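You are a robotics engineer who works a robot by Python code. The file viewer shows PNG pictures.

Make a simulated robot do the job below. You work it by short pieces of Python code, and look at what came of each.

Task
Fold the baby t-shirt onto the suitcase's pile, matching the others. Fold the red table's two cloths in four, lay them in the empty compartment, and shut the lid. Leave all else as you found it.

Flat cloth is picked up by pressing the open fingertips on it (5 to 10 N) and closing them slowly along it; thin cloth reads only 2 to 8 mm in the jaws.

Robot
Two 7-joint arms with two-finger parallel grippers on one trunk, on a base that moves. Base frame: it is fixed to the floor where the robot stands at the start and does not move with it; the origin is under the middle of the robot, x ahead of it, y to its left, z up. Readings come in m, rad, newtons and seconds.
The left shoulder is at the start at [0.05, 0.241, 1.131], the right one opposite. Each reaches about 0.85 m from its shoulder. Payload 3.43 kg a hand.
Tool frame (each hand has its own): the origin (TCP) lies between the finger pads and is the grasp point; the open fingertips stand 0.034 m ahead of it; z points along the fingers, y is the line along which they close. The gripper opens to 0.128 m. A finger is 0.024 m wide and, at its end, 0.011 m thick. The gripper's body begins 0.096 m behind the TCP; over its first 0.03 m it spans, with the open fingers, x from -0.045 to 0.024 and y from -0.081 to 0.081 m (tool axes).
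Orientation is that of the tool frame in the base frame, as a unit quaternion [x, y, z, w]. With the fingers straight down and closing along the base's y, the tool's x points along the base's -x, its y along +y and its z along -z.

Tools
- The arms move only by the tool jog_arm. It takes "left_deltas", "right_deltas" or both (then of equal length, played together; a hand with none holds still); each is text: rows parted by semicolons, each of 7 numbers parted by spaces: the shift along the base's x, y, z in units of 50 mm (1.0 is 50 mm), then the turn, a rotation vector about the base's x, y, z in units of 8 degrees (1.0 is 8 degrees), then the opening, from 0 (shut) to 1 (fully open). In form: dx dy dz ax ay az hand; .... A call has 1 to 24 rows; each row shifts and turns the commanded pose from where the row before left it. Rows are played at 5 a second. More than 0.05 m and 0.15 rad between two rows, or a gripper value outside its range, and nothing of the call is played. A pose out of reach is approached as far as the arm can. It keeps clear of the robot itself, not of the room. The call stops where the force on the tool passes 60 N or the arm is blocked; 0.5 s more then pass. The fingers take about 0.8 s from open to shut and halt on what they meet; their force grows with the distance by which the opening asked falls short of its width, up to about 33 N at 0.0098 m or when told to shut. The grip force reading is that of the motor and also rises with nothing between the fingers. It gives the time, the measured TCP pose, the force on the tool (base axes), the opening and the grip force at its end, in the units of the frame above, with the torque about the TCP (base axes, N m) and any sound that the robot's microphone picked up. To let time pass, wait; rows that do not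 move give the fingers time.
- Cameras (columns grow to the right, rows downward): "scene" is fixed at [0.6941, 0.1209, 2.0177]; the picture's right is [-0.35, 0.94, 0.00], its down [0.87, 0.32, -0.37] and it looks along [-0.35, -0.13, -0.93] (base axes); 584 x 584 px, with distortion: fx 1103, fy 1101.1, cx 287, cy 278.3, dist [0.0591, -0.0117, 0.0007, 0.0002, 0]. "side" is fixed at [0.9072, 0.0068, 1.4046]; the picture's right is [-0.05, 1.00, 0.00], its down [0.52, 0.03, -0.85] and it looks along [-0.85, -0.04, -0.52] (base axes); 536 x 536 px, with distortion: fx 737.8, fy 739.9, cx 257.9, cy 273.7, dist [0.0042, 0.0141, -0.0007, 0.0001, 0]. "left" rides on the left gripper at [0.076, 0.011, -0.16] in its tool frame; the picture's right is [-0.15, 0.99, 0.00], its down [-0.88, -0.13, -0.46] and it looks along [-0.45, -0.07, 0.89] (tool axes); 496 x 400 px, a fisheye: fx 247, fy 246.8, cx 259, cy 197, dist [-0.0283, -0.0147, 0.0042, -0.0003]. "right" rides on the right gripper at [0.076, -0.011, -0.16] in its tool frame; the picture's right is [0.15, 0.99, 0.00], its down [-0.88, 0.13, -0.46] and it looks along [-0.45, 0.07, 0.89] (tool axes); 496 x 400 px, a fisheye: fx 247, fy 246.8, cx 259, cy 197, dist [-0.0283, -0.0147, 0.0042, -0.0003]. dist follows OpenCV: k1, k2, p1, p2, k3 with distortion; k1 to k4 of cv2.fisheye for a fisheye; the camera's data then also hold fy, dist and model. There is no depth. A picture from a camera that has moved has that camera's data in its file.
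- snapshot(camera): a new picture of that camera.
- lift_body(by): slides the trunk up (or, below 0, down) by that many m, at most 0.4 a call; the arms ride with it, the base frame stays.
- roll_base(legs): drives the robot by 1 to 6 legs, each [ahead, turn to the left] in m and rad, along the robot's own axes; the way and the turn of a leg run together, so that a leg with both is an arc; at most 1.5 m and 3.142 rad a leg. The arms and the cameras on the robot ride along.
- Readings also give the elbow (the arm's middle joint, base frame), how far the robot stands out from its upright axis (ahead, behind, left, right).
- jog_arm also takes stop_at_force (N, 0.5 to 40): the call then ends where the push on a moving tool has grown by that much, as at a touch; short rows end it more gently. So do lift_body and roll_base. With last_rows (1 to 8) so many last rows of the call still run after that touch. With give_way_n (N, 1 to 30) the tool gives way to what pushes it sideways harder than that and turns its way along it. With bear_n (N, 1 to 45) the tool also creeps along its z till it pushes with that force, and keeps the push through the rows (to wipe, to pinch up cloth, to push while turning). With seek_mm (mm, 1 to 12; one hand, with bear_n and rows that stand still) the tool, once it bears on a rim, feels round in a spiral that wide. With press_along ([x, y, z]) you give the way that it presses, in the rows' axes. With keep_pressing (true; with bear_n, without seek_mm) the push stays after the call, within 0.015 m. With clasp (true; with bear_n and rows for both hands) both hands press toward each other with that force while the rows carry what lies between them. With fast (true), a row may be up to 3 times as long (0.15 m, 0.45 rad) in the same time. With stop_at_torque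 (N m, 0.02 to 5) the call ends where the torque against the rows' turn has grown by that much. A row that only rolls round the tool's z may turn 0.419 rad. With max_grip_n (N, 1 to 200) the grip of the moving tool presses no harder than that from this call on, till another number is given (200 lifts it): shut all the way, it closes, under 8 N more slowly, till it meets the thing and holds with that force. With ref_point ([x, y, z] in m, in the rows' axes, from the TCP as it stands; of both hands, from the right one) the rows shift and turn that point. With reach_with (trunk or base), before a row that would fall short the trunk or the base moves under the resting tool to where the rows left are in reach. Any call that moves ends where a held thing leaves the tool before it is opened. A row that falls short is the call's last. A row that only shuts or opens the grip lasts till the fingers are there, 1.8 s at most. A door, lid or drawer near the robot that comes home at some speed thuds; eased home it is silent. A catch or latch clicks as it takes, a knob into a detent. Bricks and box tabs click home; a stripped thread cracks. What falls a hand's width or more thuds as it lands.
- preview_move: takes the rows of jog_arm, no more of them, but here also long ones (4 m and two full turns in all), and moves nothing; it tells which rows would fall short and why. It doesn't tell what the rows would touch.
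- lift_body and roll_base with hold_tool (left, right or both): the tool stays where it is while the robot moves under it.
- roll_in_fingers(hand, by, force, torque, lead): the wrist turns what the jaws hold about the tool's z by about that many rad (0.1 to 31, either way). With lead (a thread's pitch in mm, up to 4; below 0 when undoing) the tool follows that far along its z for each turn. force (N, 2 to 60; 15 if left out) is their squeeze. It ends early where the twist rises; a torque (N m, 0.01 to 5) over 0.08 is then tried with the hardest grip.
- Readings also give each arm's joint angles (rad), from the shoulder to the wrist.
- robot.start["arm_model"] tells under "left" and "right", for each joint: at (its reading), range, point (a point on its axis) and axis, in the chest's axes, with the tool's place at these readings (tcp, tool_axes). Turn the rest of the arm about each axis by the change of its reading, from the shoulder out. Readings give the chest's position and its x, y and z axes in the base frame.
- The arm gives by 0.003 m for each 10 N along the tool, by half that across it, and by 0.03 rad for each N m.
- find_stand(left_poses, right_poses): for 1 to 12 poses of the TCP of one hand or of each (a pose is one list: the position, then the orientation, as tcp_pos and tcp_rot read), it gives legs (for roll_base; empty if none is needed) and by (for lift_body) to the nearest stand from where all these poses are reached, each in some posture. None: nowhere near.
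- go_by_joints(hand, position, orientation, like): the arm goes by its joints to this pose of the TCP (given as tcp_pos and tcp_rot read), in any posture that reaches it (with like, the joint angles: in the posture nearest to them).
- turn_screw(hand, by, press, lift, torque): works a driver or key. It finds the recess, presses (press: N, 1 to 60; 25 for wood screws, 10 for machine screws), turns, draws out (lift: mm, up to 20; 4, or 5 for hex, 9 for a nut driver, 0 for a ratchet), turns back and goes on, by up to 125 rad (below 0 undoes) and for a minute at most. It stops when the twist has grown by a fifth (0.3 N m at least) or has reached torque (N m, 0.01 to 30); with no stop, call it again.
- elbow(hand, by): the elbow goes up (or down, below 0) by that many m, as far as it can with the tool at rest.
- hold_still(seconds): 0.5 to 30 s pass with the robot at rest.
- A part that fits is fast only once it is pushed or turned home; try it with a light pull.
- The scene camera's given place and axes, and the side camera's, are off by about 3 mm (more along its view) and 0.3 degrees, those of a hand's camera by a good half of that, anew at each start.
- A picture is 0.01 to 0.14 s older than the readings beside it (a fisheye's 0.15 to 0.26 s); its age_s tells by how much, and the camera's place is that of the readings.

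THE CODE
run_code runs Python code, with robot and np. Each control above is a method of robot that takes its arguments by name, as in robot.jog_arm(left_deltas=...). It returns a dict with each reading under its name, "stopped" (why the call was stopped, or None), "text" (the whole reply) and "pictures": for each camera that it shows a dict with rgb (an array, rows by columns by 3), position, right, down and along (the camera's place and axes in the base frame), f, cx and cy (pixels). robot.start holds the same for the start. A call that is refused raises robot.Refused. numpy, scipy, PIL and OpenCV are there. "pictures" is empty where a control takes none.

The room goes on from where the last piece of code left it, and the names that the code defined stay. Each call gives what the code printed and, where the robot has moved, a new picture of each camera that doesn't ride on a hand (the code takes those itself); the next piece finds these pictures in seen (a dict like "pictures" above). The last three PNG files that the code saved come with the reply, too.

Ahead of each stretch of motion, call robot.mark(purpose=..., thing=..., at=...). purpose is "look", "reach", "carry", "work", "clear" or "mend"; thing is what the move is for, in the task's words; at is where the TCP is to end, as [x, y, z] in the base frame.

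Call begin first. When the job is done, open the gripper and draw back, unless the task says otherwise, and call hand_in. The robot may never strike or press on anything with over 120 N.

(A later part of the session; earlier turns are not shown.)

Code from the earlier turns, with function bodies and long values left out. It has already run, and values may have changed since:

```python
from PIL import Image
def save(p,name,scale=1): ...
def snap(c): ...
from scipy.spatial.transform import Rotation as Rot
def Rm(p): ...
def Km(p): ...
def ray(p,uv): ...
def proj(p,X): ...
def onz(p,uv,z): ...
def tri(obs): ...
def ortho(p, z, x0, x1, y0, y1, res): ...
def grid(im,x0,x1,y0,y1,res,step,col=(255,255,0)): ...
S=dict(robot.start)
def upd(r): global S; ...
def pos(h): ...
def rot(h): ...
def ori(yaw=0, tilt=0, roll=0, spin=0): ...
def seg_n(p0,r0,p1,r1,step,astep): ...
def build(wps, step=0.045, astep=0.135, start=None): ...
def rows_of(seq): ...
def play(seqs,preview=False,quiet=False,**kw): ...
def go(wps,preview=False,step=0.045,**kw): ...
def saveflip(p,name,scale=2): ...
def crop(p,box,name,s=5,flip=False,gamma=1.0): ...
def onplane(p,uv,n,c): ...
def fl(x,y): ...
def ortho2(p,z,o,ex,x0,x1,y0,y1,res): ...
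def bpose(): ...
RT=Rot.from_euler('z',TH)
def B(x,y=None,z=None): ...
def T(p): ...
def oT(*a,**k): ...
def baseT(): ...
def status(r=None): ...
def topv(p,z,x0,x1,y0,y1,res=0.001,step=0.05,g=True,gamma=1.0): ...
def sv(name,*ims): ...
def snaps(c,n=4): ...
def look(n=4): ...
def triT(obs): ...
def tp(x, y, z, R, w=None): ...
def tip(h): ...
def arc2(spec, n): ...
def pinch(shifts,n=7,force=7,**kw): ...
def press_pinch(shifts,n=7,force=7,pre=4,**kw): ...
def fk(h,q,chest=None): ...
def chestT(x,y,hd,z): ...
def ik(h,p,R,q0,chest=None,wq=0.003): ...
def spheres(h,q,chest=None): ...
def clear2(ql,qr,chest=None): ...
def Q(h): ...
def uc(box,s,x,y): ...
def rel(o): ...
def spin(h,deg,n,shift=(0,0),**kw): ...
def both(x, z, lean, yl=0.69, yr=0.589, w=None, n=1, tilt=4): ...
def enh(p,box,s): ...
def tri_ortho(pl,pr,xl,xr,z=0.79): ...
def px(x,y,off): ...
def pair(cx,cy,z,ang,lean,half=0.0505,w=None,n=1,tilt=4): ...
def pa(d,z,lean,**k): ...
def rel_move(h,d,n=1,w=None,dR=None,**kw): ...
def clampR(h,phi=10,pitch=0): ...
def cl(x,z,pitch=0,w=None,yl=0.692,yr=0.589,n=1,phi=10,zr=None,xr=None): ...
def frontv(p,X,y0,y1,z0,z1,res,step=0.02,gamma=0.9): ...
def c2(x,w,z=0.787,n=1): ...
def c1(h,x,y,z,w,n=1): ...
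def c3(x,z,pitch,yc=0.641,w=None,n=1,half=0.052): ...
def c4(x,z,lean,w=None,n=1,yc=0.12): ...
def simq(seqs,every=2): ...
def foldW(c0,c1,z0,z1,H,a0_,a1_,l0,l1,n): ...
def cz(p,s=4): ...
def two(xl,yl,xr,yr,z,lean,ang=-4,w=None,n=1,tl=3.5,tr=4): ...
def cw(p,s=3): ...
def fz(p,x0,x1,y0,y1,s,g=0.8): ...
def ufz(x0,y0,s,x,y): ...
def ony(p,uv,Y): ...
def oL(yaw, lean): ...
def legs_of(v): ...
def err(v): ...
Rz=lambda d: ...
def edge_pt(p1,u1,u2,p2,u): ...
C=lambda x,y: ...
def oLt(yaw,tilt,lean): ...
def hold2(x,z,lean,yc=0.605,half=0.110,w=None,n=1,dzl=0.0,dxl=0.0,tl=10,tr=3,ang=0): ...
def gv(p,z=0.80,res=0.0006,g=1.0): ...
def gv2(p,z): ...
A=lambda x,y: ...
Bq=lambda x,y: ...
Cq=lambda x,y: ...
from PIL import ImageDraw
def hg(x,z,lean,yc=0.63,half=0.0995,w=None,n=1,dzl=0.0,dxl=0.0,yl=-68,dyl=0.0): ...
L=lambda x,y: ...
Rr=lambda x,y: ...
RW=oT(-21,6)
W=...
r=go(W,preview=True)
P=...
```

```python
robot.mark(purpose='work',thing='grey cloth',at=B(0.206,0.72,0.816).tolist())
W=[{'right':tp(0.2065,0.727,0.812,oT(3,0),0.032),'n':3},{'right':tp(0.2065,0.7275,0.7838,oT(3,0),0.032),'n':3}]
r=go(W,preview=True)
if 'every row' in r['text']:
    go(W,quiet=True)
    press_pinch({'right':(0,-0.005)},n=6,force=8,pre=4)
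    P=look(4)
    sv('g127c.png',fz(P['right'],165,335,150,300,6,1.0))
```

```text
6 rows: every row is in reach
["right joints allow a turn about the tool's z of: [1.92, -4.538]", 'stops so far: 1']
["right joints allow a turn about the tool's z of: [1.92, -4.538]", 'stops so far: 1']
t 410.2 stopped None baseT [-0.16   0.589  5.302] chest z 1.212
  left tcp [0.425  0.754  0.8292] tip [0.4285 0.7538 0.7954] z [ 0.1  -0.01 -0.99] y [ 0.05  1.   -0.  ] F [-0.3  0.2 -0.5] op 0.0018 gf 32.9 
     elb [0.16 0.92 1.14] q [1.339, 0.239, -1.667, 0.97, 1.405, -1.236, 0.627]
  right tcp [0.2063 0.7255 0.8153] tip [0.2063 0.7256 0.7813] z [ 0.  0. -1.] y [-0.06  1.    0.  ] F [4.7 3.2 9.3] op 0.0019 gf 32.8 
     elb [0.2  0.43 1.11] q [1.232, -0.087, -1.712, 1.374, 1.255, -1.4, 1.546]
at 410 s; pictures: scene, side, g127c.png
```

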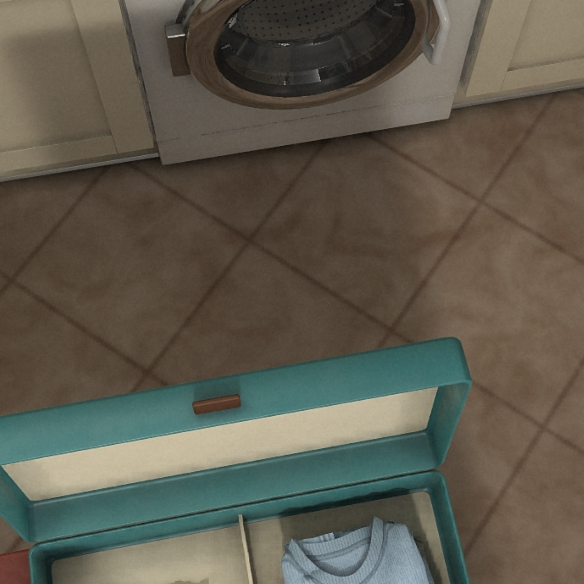

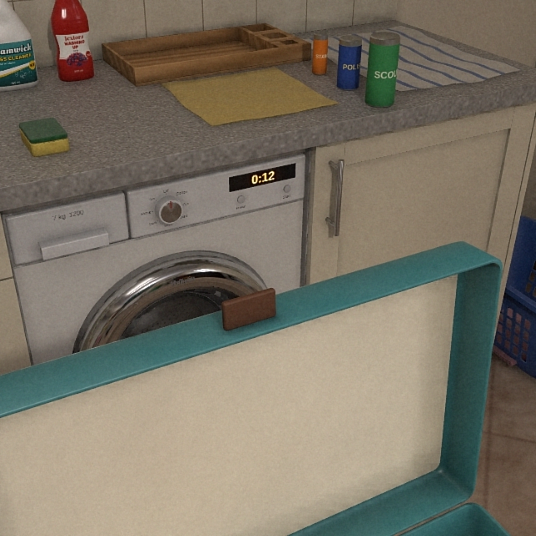

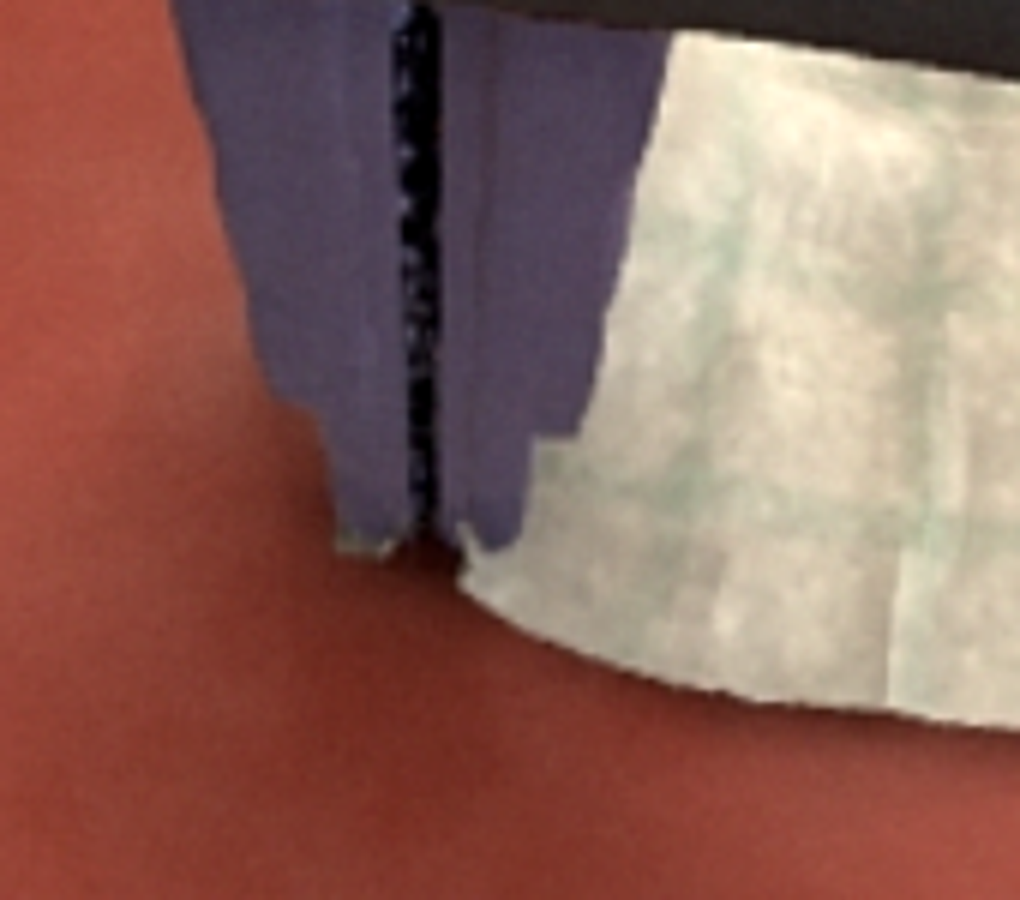

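```python
robot.mark(purpose='work',thing='grey cloth',at=B(0.205,0.49,0.83).tolist())
def oF(yaw,lean,roll): return RT*Rot.from_euler('x',roll,degrees=True)*Rot.from_euler('y',-lean,degrees=True)*ori(yaw,0,0)
W=[{'left':tp(0.427,0.745,0.825,oF(6,7,0)),'right':tp(0.197,0.716,0.818,oF(7,0,0)),'n':3}]
W1=[{'left':tp(0.429,0.742,0.835,oF(8,8,0)),'right':tp(0.170,0.708,0.832,oF(8,0,0)),'n':5}]
def foldY(pl0,pr0,pl1,pr1,z0,z1,H,n):
    W=[]
    for i in range(1,n+1):
        s=i/n; a=0.45+(np.pi-0.45)*s; c=(np.cos(0.45)-np.cos(a))/(np.cos(0.45)+1); c=0.7*c+0.3*s
        z=z1+H*np.sin(a)+(z0-z1-H*np.sin(0.45))*(1-s)
        pl=np.array(pl0)+(np.array(pl1)-np.array(pl0))*c; pr=np.array(pr0)+(np.array(pr1)-np.array(pr0))*c
        W.append({'left':tp(pl[0],pl[1],z,oF(8+2.5*s,8+16*s,-4*s)),'right':tp(pr[0],pr[1],z,oF(8+2.5*s,3*s,20*s))})
    return W
WF=foldY((0.429,0.742),(0.175,0.708),(0.459,0.529),(0.207,0.4925),0.834,0.793,0.078,10)
print(simq(build(W+W1+WF),every=2)); r=go(W+W1+WF,preview=True)
if 'every row' in r['text']:
    go(W,quiet=True); go(W1,stop_at_force=7)
    print(np.linalg.norm(tip('left')-tip('right')))
    P=look(4); P128=P
    sv('g128c.png',fz(P['left'],150,420,135,395,3,1.0),fz(P['right'],150,420,135,395,3,0.9))
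    sv('g128t.png',topv(P['left'],0.783,0.12,0.50,0.42,0.80,0.0005,0.02,gamma=0.9),topv(P['right'],0.783,0.12,0.50,0.42,0.80,0.0005,0.02,gamma=0.8))
```

```text
[(1, 0.038, np.float64(0.0)), (3, 0.041, np.float64(0.0)), (5, 0.05, np.float64(0.0)), (7, 0.058, np.float64(0.0)), (9, 0.068, np.float64(0.0)), (11, 0.071, np.float64(0.0)), (13, 0.066, np.float64(0.0)), (15, 0.064, np.float64(0.0)), (17, 0.064, np.float64(0.0)), (18, 0.063, np.float64(0.0))]
18 rows: every row is in reach
["left joints allow a turn about the tool's z of: [3.84, -2.094]", "right joints allow a turn about the tool's z of: [1.92, -4.538]", 'stops so far: 1']
["left joints allow a turn about the tool's z of: [3.84, -2.094]", "right joints allow a turn about the tool's z of: [1.745, -4.538]", 'stops so far: 1', "stopped in row 5 (right hand): the force on the tool changed by as much as was asked; the commanded pose now lies on the row's line, as far along as the tool got"]
t 413.3 stopped stopped in row 5 (right hand): the force on the tool changed by as much as was asked; the commanded pose now lies on the row's line, as far along as the tool got baseT [-0.16   0.589  5.302] chest z 1.2118
  left tcp [0.4219 0.741  0.8659] tip [0.4261 0.7407 0.8322] z [ 0.12 -0.01 -0.99] y [-0.13  0.99 -0.02] F [-2.7 -0.2 -1.1] op 0.0018 gf 33.5 
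     elb [0.16 0.93 1.16] q [1.405, 0.265, -1.665, 1.082, 1.41, -1.279, 0.89]
  right tcp [0.1782 0.7091 0.8622] tip [0.1786 0.7091 0.8282] z [ 0.01 -0.   -1.  ] y [-0.13  0.99 -0.  ] F [ 5.7 -0.3  1.1] op 0.0018 gf 33.3 
     elb [0.21 0.41 1.13] q [1.295, -0.024, -1.663, 1.599, 1.283, -1.497, 1.609]
0.24957349924725536
at 413 s; pictures: scene, side, g128c.png, g128t.png
```

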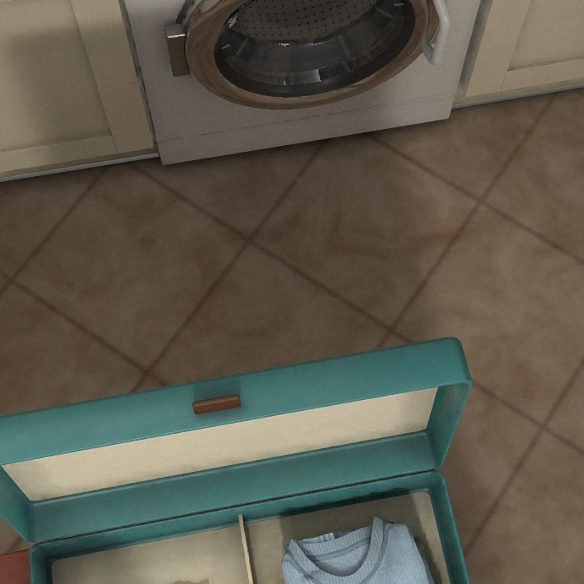

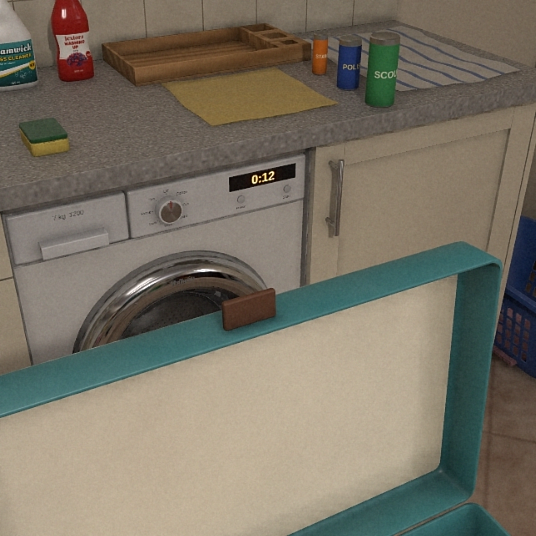

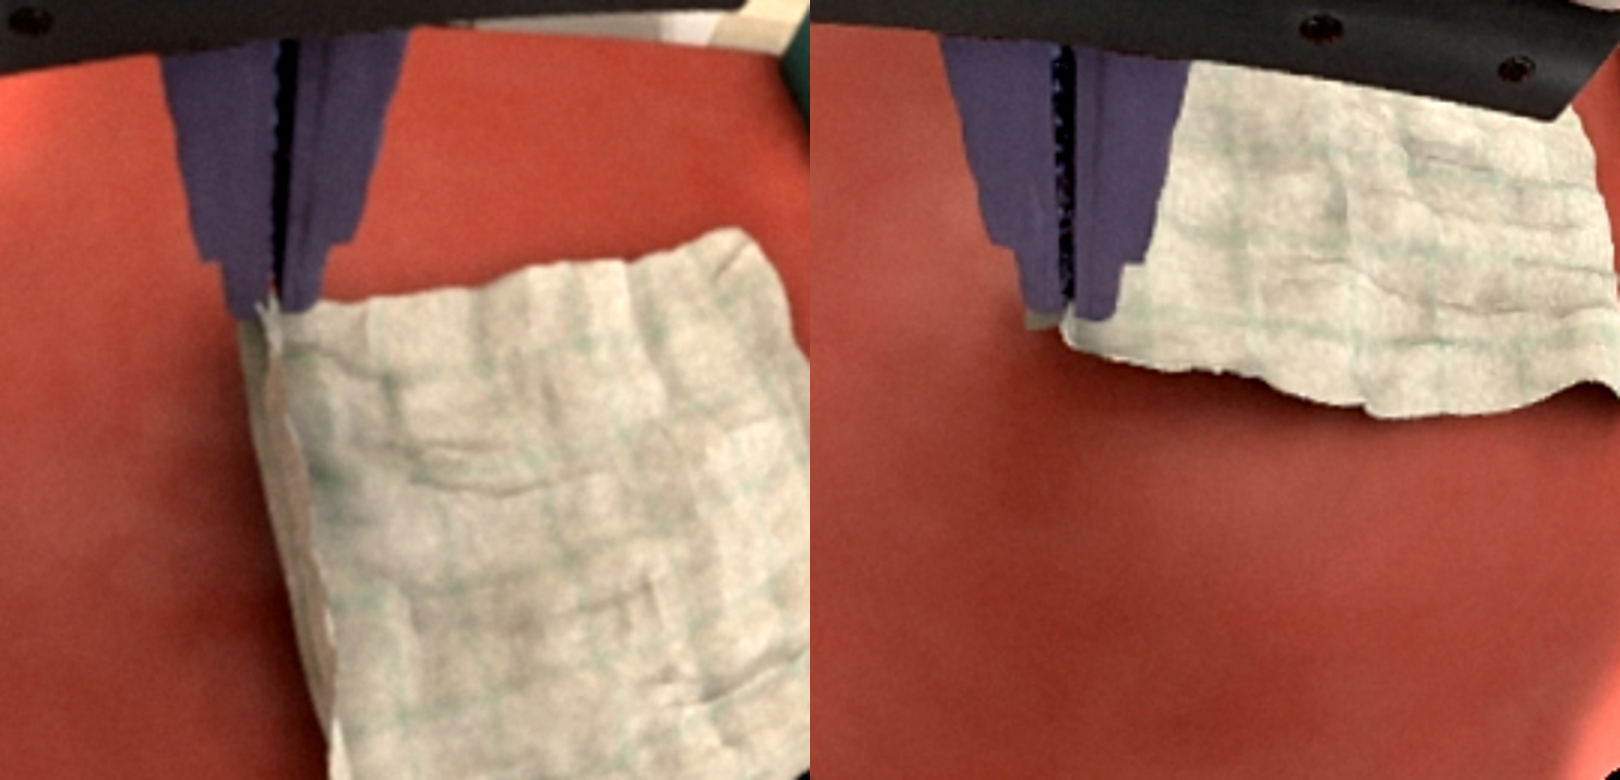

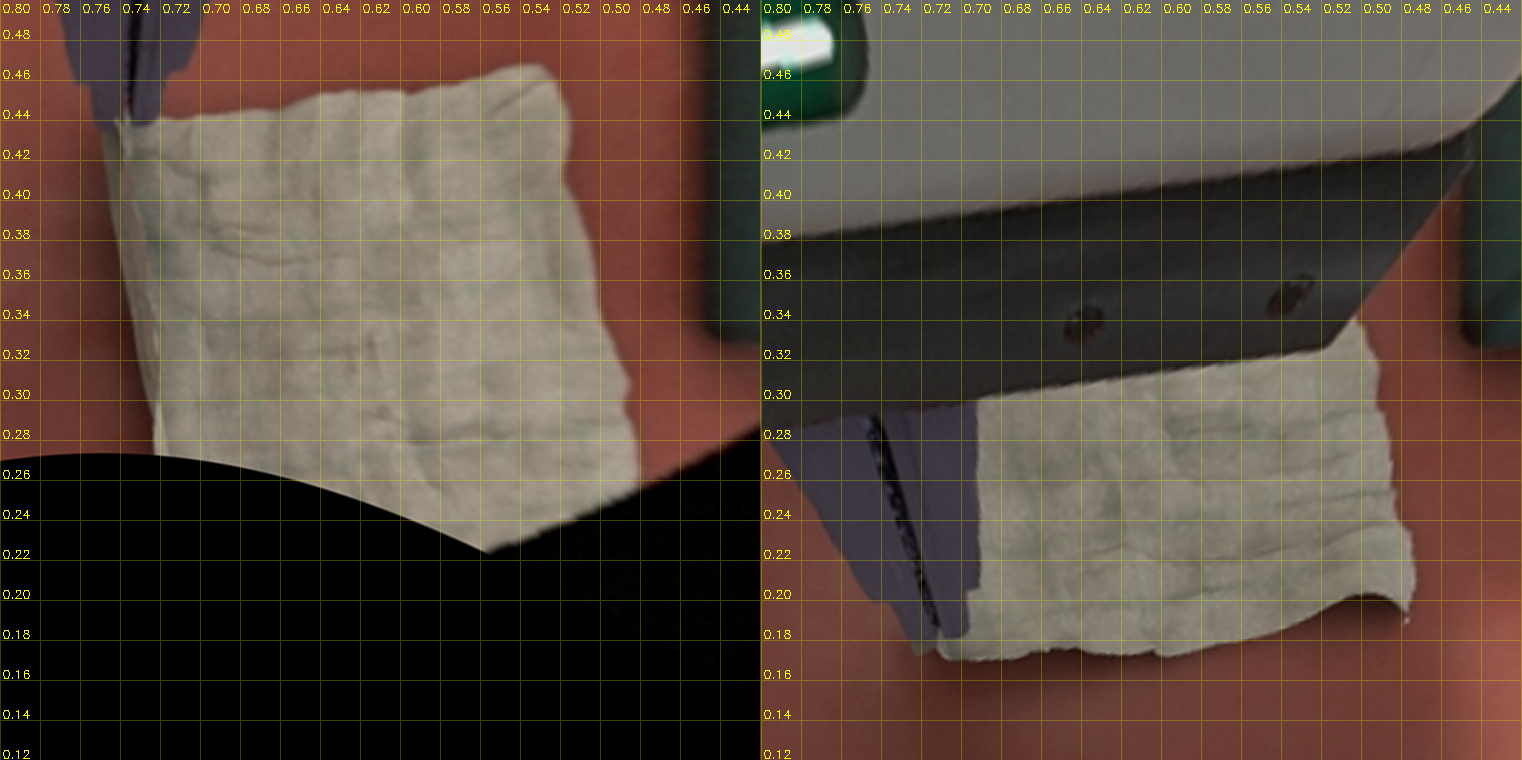

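```python
status()
import inspect
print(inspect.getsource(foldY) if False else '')
WF=foldY((0.426,0.741),(0.180,0.709),(0.448,0.542),(0.203,0.508),0.83,0.793,0.078,10)
for w in WF: print({k:(v if k=='n' else None) for k,v in w.items()}, end=' ')
r=go(WF,preview=True)
print(r['text'][:600])
print(simq(build(WF)))
```

```text
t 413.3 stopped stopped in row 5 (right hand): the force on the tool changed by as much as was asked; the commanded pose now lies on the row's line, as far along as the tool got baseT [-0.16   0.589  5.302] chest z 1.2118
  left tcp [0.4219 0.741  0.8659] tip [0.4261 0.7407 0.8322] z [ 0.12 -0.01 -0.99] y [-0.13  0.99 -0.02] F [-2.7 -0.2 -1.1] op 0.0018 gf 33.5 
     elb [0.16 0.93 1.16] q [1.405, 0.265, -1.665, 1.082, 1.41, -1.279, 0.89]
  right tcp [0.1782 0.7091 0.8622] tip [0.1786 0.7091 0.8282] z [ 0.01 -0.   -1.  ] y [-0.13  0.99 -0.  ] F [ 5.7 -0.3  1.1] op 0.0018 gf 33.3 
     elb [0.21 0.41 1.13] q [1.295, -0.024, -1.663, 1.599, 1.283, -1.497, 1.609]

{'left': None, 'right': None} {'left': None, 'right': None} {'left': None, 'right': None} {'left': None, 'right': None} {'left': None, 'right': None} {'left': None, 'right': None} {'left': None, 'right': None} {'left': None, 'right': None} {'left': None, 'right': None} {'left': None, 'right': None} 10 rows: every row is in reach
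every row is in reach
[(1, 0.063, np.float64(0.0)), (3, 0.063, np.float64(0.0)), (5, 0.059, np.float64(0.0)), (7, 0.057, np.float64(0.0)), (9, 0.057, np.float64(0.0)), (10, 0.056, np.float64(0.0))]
at 413 s; pictures: scene, side
```

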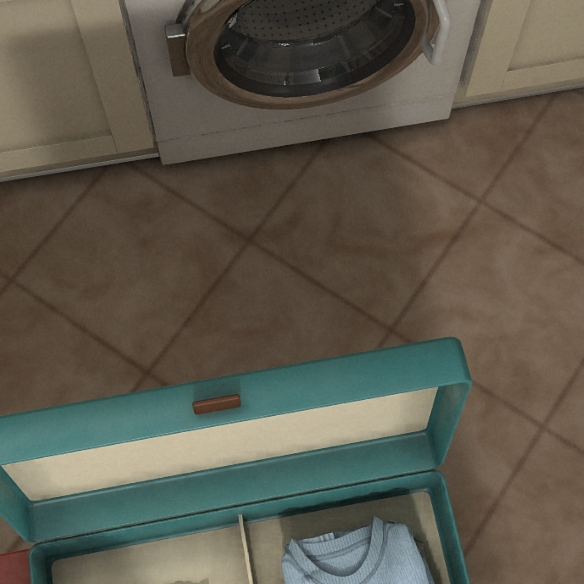

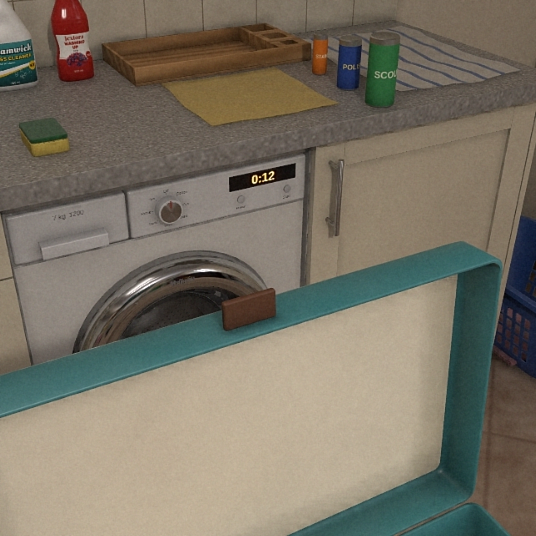

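```python
for w in WF:
    L=w['left'];R_=w['right']
    print(type(L), [np.round(np.array(x),3) if not hasattr(x,'as_quat') else 'R' for x in (L if isinstance(L,(list,tuple)) else L.values())], [np.round(np.array(x),3) if not hasattr(x,'as_quat') else 'R' for x in (R_ if isinstance(R_,(list,tuple)) else R_.values())])
P=look('g129')
print(type(P))
```

```text
Traceback (most recent call last):
  File "code160", line 3, in <module>
    print(type(L), [np.round(np.array(x),3) if not hasattr(x,'as_quat') else 'R' for x in (L if isinstance(L,(list,tuple)) else L.values())], [np.round(np.array(x),3) if not hasattr(x,'as_quat') else 'R' for x in (R_ if isinstance(R_,(list,tuple)) else R_.values())])
                    ~~~~~~~~^^^^^^^^^^^^^^^
TypeError: unsupported operand type(s) for *: 'NoneType' and 'float'
at 413 s; pictures: none, as the robot has not moved
```

```python
print(WF[0])
print(WF[-1])
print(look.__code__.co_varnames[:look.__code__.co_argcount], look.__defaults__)
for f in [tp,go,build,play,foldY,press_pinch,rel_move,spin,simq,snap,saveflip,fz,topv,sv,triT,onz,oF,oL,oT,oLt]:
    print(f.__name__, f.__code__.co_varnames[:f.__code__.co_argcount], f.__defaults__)
P=look(129)
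print(type(P))
```

```text
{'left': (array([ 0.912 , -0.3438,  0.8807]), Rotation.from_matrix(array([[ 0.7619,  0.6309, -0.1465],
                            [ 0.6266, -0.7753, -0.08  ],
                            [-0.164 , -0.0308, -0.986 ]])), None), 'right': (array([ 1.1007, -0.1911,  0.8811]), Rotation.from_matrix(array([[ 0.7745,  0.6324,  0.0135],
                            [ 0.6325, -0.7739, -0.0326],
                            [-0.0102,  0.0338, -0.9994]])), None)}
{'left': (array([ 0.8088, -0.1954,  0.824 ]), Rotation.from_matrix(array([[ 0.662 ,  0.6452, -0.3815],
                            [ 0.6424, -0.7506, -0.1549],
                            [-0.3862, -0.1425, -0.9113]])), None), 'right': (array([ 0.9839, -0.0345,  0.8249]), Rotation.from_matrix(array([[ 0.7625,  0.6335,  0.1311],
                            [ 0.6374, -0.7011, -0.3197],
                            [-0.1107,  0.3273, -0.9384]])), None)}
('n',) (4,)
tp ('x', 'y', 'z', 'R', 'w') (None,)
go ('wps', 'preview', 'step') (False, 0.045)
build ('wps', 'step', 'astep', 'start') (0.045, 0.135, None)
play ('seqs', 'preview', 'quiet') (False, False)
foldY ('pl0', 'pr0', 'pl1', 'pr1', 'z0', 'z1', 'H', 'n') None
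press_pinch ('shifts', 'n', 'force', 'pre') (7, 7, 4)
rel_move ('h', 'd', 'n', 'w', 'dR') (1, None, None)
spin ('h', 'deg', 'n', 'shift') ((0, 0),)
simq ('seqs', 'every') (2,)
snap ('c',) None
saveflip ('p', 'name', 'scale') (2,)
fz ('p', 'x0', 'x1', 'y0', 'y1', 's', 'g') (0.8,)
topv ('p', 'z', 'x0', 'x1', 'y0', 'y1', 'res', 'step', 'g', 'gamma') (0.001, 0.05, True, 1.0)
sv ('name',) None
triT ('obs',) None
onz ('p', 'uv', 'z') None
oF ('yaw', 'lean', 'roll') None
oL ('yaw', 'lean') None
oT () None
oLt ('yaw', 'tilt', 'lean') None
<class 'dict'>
at 413 s; pictures: none, as the robot has not moved
```

```python
print(P.keys())
saveflip(P['left'],'g129l.png'); saveflip(P['right'],'g129r.png')
```

```text
dict_keys(['left', 'right'])
at 413 s; pictures: g129l.png, g129r.png
```

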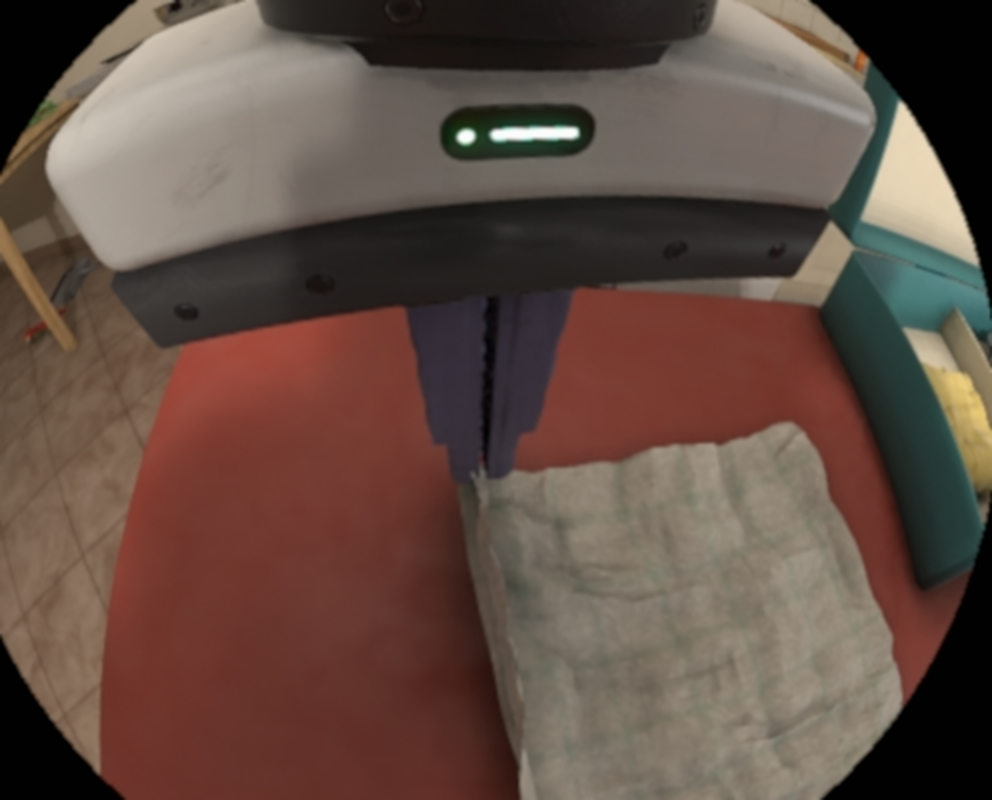

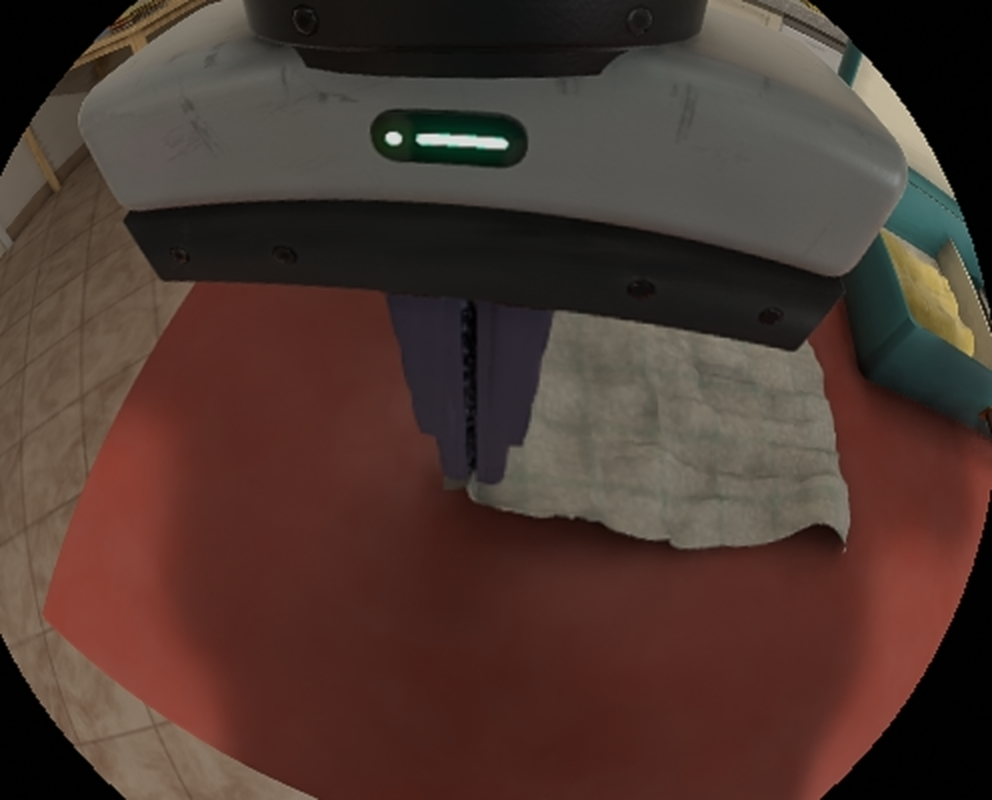

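```python
for w in WF:
    ts=[]
    for h in ('left','right'):
        p,R_,_=w[h]
        ts.append(T(p+R_.apply([0,0,0.034])))
    print(np.round(ts[0],3),np.round(ts[1],3),round(np.linalg.norm(ts[0]-ts[1]),4))
```

```text
[0.428 0.724 0.847] [0.182 0.692 0.847] 0.248
[0.43  0.703 0.861] [0.184 0.671 0.861] 0.2479
[0.433 0.68  0.869] [0.187 0.647 0.869] 0.2478
[0.436 0.654 0.873] [0.19  0.621 0.873] 0.2478
[0.438 0.629 0.871] [0.193 0.596 0.871] 0.2477
[0.441 0.604 0.863] [0.196 0.571 0.863] 0.2476
[0.444 0.583 0.85 ] [0.198 0.549 0.85 ] 0.2475
[0.446 0.564 0.834] [0.2   0.531 0.834] 0.2474
[0.447 0.551 0.814] [0.202 0.517 0.814] 0.2474
[0.448 0.542 0.793] [0.203 0.508 0.793] 0.2473
at 413 s; pictures: none, as the robot has not moved
```

```python
robot.mark(purpose='work',thing='grey cloth',at=B(0.448,0.542,0.825).tolist())
r=go(WF[:9])
P=look(130)
saveflip(P['left'],'g130l.png'); saveflip(P['right'],'g130r.png')
```

```text
["left joints allow a turn about the tool's z of: [4.363, -1.745]", "right joints allow a turn about the tool's z of: [1.92, -4.538]", 'stops so far: 1']
t 415.6 stopped None baseT [-0.16   0.589  5.302] chest z 1.2115
  left tcp [0.4339 0.5534 0.8464] tip [0.4469 0.5514 0.815 ] z [ 0.38 -0.06 -0.92] y [-0.16  0.98 -0.13] F [-4.  -1.1 -0.3] op 0.0018 gf 33.1 
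     elb [0.17 0.8  1.14] q [1.333, -0.147, -1.726, 0.909, 1.121, -1.087, 1.302]
  right tcp [0.2003 0.5064 0.8458] tip [0.2019 0.5169 0.8135] z [ 0.05  0.31 -0.95] y [-0.18  0.94  0.3 ] F [ 5.5 -0.9 -1.6] op 0.0016 gf 33.0 
     elb [0.13 0.14 1.12] q [1.148, 0.899, -1.621, 2.176, 1.138, -1.096, 1.237]
at 416 s; pictures: scene, side, g130l.png, g130r.png
```

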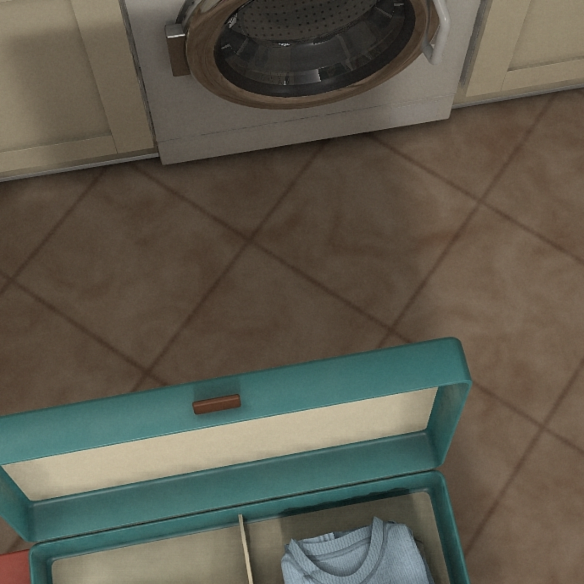

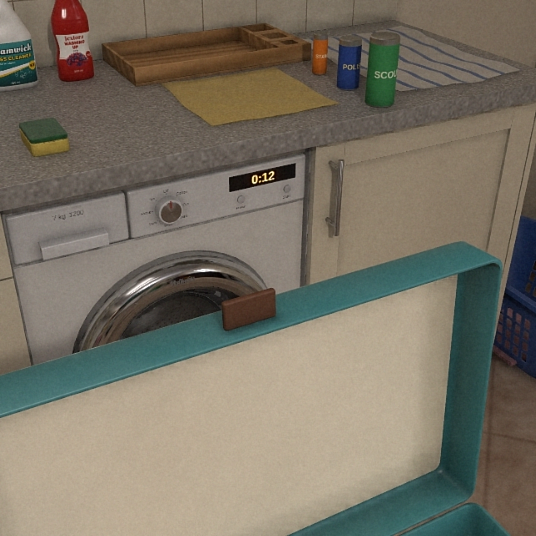

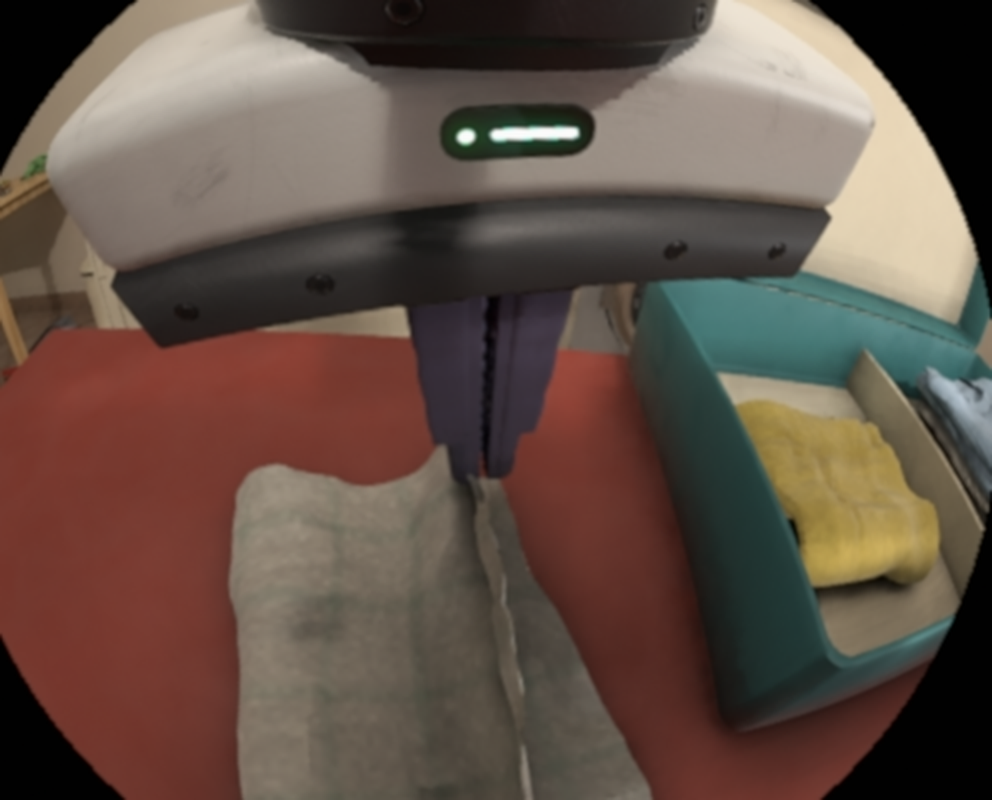

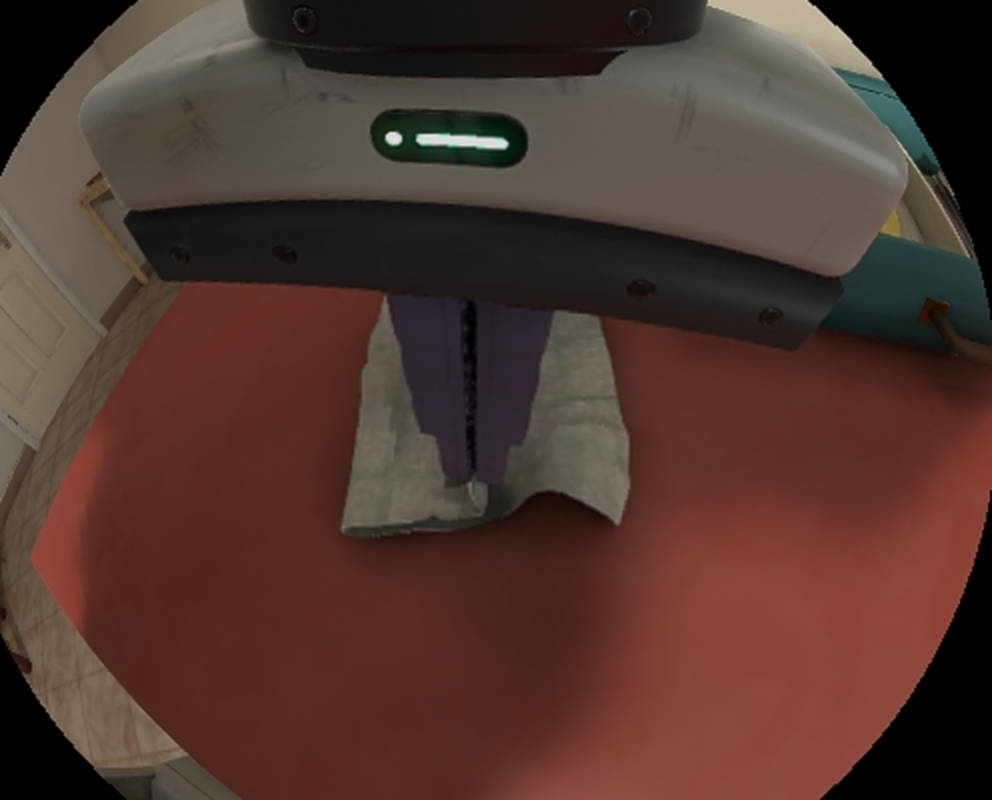

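```python
def raw(x,y): return fl(x,y)
for nm,h,uv in [('near-right corner','right',(620,524)),('near fold','right',(343,528)),('right edge mid','right',(630,440)),('right edge far','right',(602,318)),('fold far R','right',(386,297)),('tail','right',(484,514)),('arch','right',(550,491)),
                ('far-right','left',(497,478)),('redge','left',(535,578)),('redge2','left',(650,790)),('fold far','left',(240,480)),('fold2','left',(232,580)),('fold3','left',(242,790)),('corner up','left',(445,448))]:
    print(nm, [np.round(onz(P[h],fl(*uv),z),3) for z in (0.782,0.80)])
sv('g130t.png',topv(P['left'],0.785,0.12,0.55,0.42,0.75,gamma=0.8),topv(P['right'],0.785,0.12,0.55,0.42,0.75,gamma=0.8))
sv('g130z.png',fz(P['right'],300,680,380,600,3,0.7))
sv('g130y.png',fz(P['left'],200,700,400,800,2,0.7))
```

```text
near-right corner [array([[0.968, 0.006, 0.782]]), array([[0.973, 0.01 , 0.8  ]])]
near fold [array([[ 1.065, -0.09 ,  0.782]]), array([[ 1.061, -0.077,  0.8  ]])]
right edge mid [array([[ 0.934, -0.019,  0.782]]), array([[ 0.942, -0.012,  0.8  ]])]
right edge far [array([[ 0.883, -0.083,  0.782]]), array([[ 0.895, -0.07 ,  0.8  ]])]
fold far R [array([[ 0.953, -0.218,  0.782]]), array([[ 0.959, -0.194,  0.8  ]])]
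tail [array([[ 1.007, -0.043,  0.782]]), array([[ 1.008, -0.034,  0.8  ]])]
arch [array([[ 0.978, -0.029,  0.782]]), array([[ 0.982, -0.021,  0.8  ]])]
far-right [array([[ 0.782, -0.206,  0.782]]), array([[ 0.797, -0.199,  0.8  ]])]
redge [array([[ 0.822, -0.163,  0.782]]), array([[ 0.833, -0.161,  0.8  ]])]
redge2 [array([[ 0.884, -0.078,  0.782]]), array([[ 0.889, -0.084,  0.8  ]])]
fold far [array([[ 0.863, -0.307,  0.782]]), array([[ 0.87, -0.29,  0.8 ]])]
fold2 [array([[ 0.903, -0.265,  0.782]]), array([[ 0.906, -0.253,  0.8  ]])]
fold3 [array([[ 0.967, -0.197,  0.782]]), array([[ 0.964, -0.192,  0.8  ]])]
corner up [array([[ 0.78 , -0.238,  0.782]]), array([[ 0.795, -0.228,  0.8  ]])]
Traceback (most recent call last):
  File "code165", line 7, in <module>
    sv('g130y.png',fz(P['left'],200,700,400,800,2,0.7))
                   ~~^^^^^^^^^^^^^^^^^^^^^^^^^^^^^^^^^
  File "code91", line 5, in fz
    lo,hi=np.percentile(a,0.5),np.percentile(a,99.8)
          ~~~~~~~~~~~~~^^^^^^^
IndexError: index -1 is out of bounds for axis 0 with size 0
at 416 s; pictures: g130t.png, g130z.png
```

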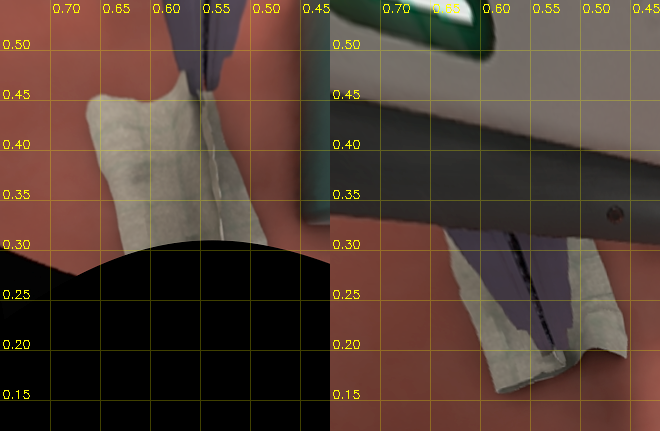

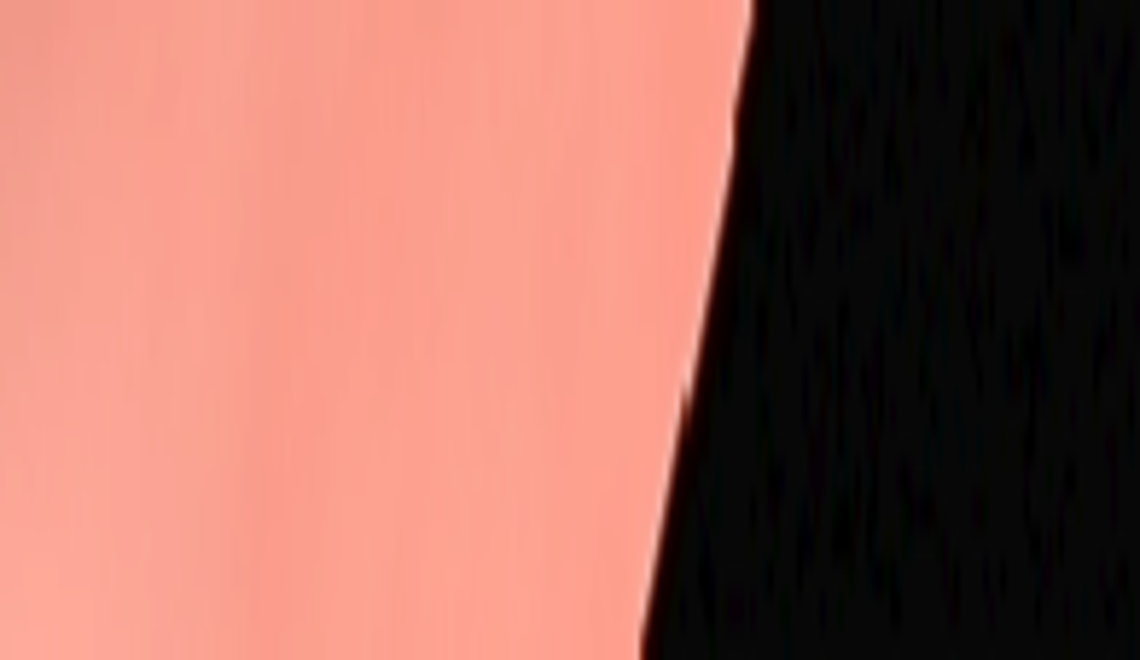

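```python
for nm,h,uv in [('near-right corner','right',(620,524)),('near fold','right',(343,528)),('right edge mid','right',(630,440)),('right edge far','right',(602,318)),('fold far R','right',(386,297)),('tail','right',(484,514)),('arch','right',(550,491)),
                ('far-right','left',(497,478)),('redge','left',(535,578)),('redge2','left',(650,790)),('fold far','left',(240,480)),('fold2','left',(232,580)),('fold3','left',(242,790)),('corner up','left',(445,448))]:
    print(nm, [np.round(T(onz(P[h],fl(*uv),z)[0]),3) for z in (0.782,0.80)])
sv('g130z.png',fz(P['right'],150,340,190,300,5,0.7))
sv('g130y.png',fz(P['left'],100,350,200,400,4,0.7))
```

```text
near-right corner [array([0.194, 0.454, 0.782]), array([0.187, 0.452, 0.8  ])]
near fold [array([0.16 , 0.586, 0.782]), array([0.157, 0.572, 0.8  ])]
right edge mid [array([0.236, 0.458, 0.782]), array([0.226, 0.456, 0.8  ])]
right edge far [array([0.313, 0.486, 0.782]), array([0.296, 0.481, 0.8  ])]
fold far R [array([0.322, 0.638, 0.782]), array([0.304, 0.62 , 0.8  ])]
tail [array([0.186, 0.516, 0.782]), array([0.18 , 0.509, 0.8  ])]
arch [array([0.204, 0.489, 0.782]), array([0.196, 0.484, 0.8  ])]
far-right [array([0.462, 0.539, 0.782]), array([0.446, 0.541, 0.8  ])]
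redge [array([0.406, 0.523, 0.782]), array([0.396, 0.527, 0.8  ])]
redge2 [array([0.309, 0.482, 0.782]), array([0.308, 0.49 , 0.8  ])]
fold far [array([0.445, 0.667, 0.782]), array([0.431, 0.657, 0.8  ])]
fold2 [array([0.389, 0.652, 0.782]), array([0.38 , 0.643, 0.8  ])]
fold3 [array([0.299, 0.627, 0.782]), array([0.3  , 0.621, 0.8  ])]
corner up [array([0.48 , 0.566, 0.782]), array([0.463, 0.565, 0.8  ])]
at 416 s; pictures: g130z.png, g130y.png
```

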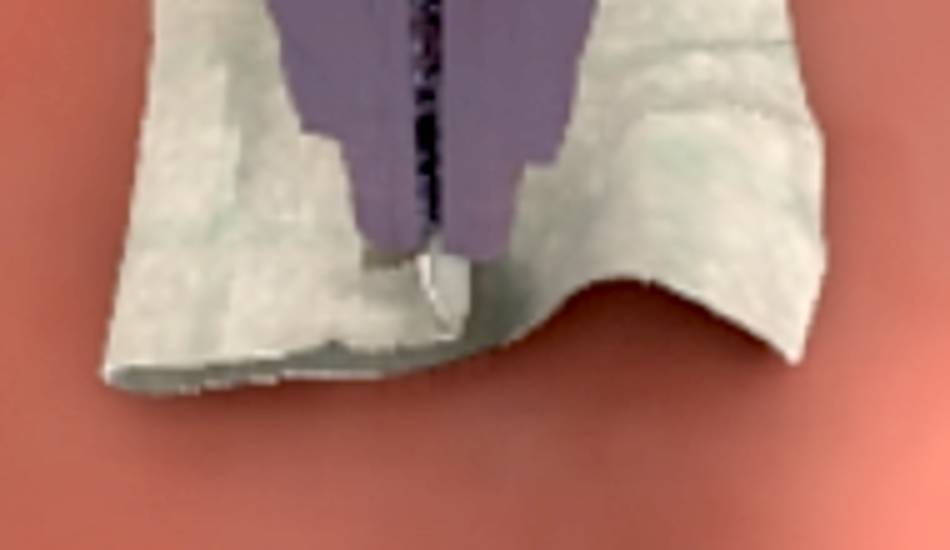

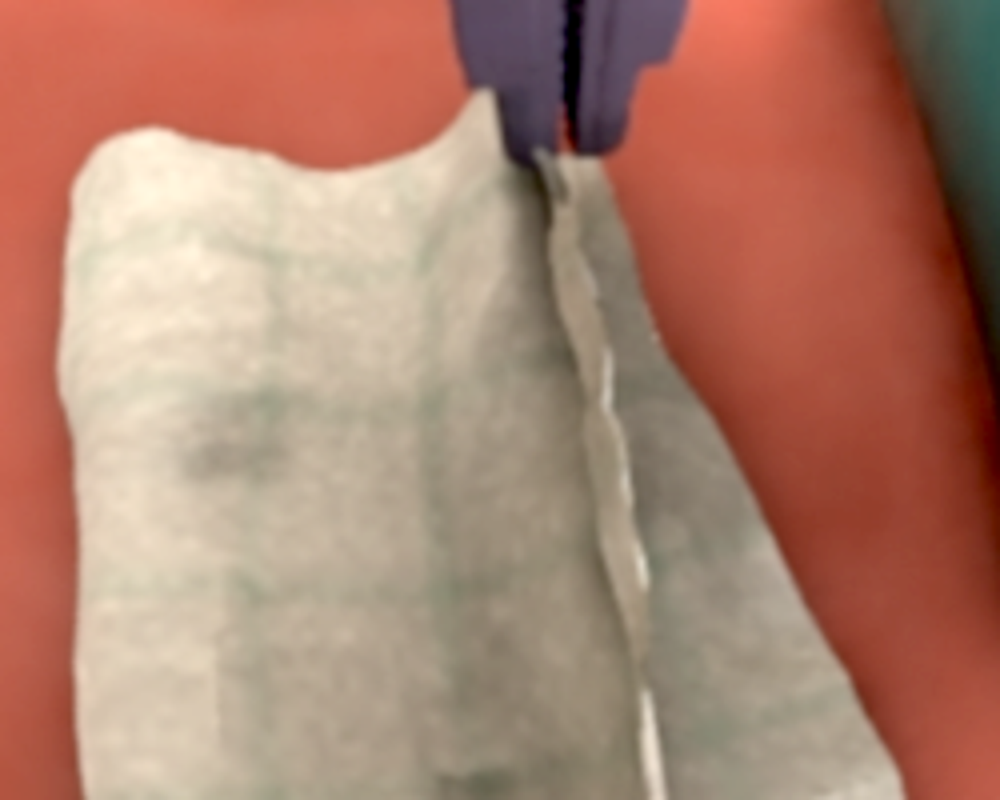

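```python
RL=oF(11,24,-4); RR=oF(11,3,20)
W=[{'left':tp(0.448,0.547,0.794,RL),'right':tp(0.205,0.502,0.796,RR),'n':2}]
r=go(W,preview=True); print(r['text'][:100])
robot.mark(purpose='work',thing='grey cloth',at=B(0.435,0.549,0.825).tolist())
r=go(W)
P=look(131)
saveflip(P['left'],'g131l.png'); saveflip(P['right'],'g131r.png')
sv('g131z.png',fz(P['right'],150,340,190,300,5,0.7))
```

```text
2 rows: every row is in reach
every row is in reach
["left joints allow a turn about the tool's z of: [4.363, -1.745]", "right joints allow a turn about the tool's z of: [1.92, -4.538]", 'stops so far: 1']
t 416.4 stopped None baseT [-0.16   0.589  5.302] chest z 1.2116
  left tcp [0.435  0.5496 0.8264] tip [0.449  0.5474 0.7955] z [ 0.41 -0.06 -0.91] y [-0.17  0.97 -0.15] F [-3.6  1.   3.3] op 0.0018 gf 33.2 
     elb [0.16 0.8  1.12] q [1.29, -0.159, -1.747, 0.887, 1.061, -1.033, 1.347]
  right tcp [0.2033 0.4903 0.8288] tip [0.2049 0.5019 0.7969] z [ 0.05  0.34 -0.94] y [-0.19  0.92  0.33] F [ 6.4  0.9 -1.3] op 0.0018 gf 33.0 
     elb [0.11 0.13 1.12] q [1.105, 0.962, -1.632, 2.147, 1.136, -1.004, 1.14]
at 416 s; pictures: scene, side, g131l.png, g131r.png, g131z.png
```

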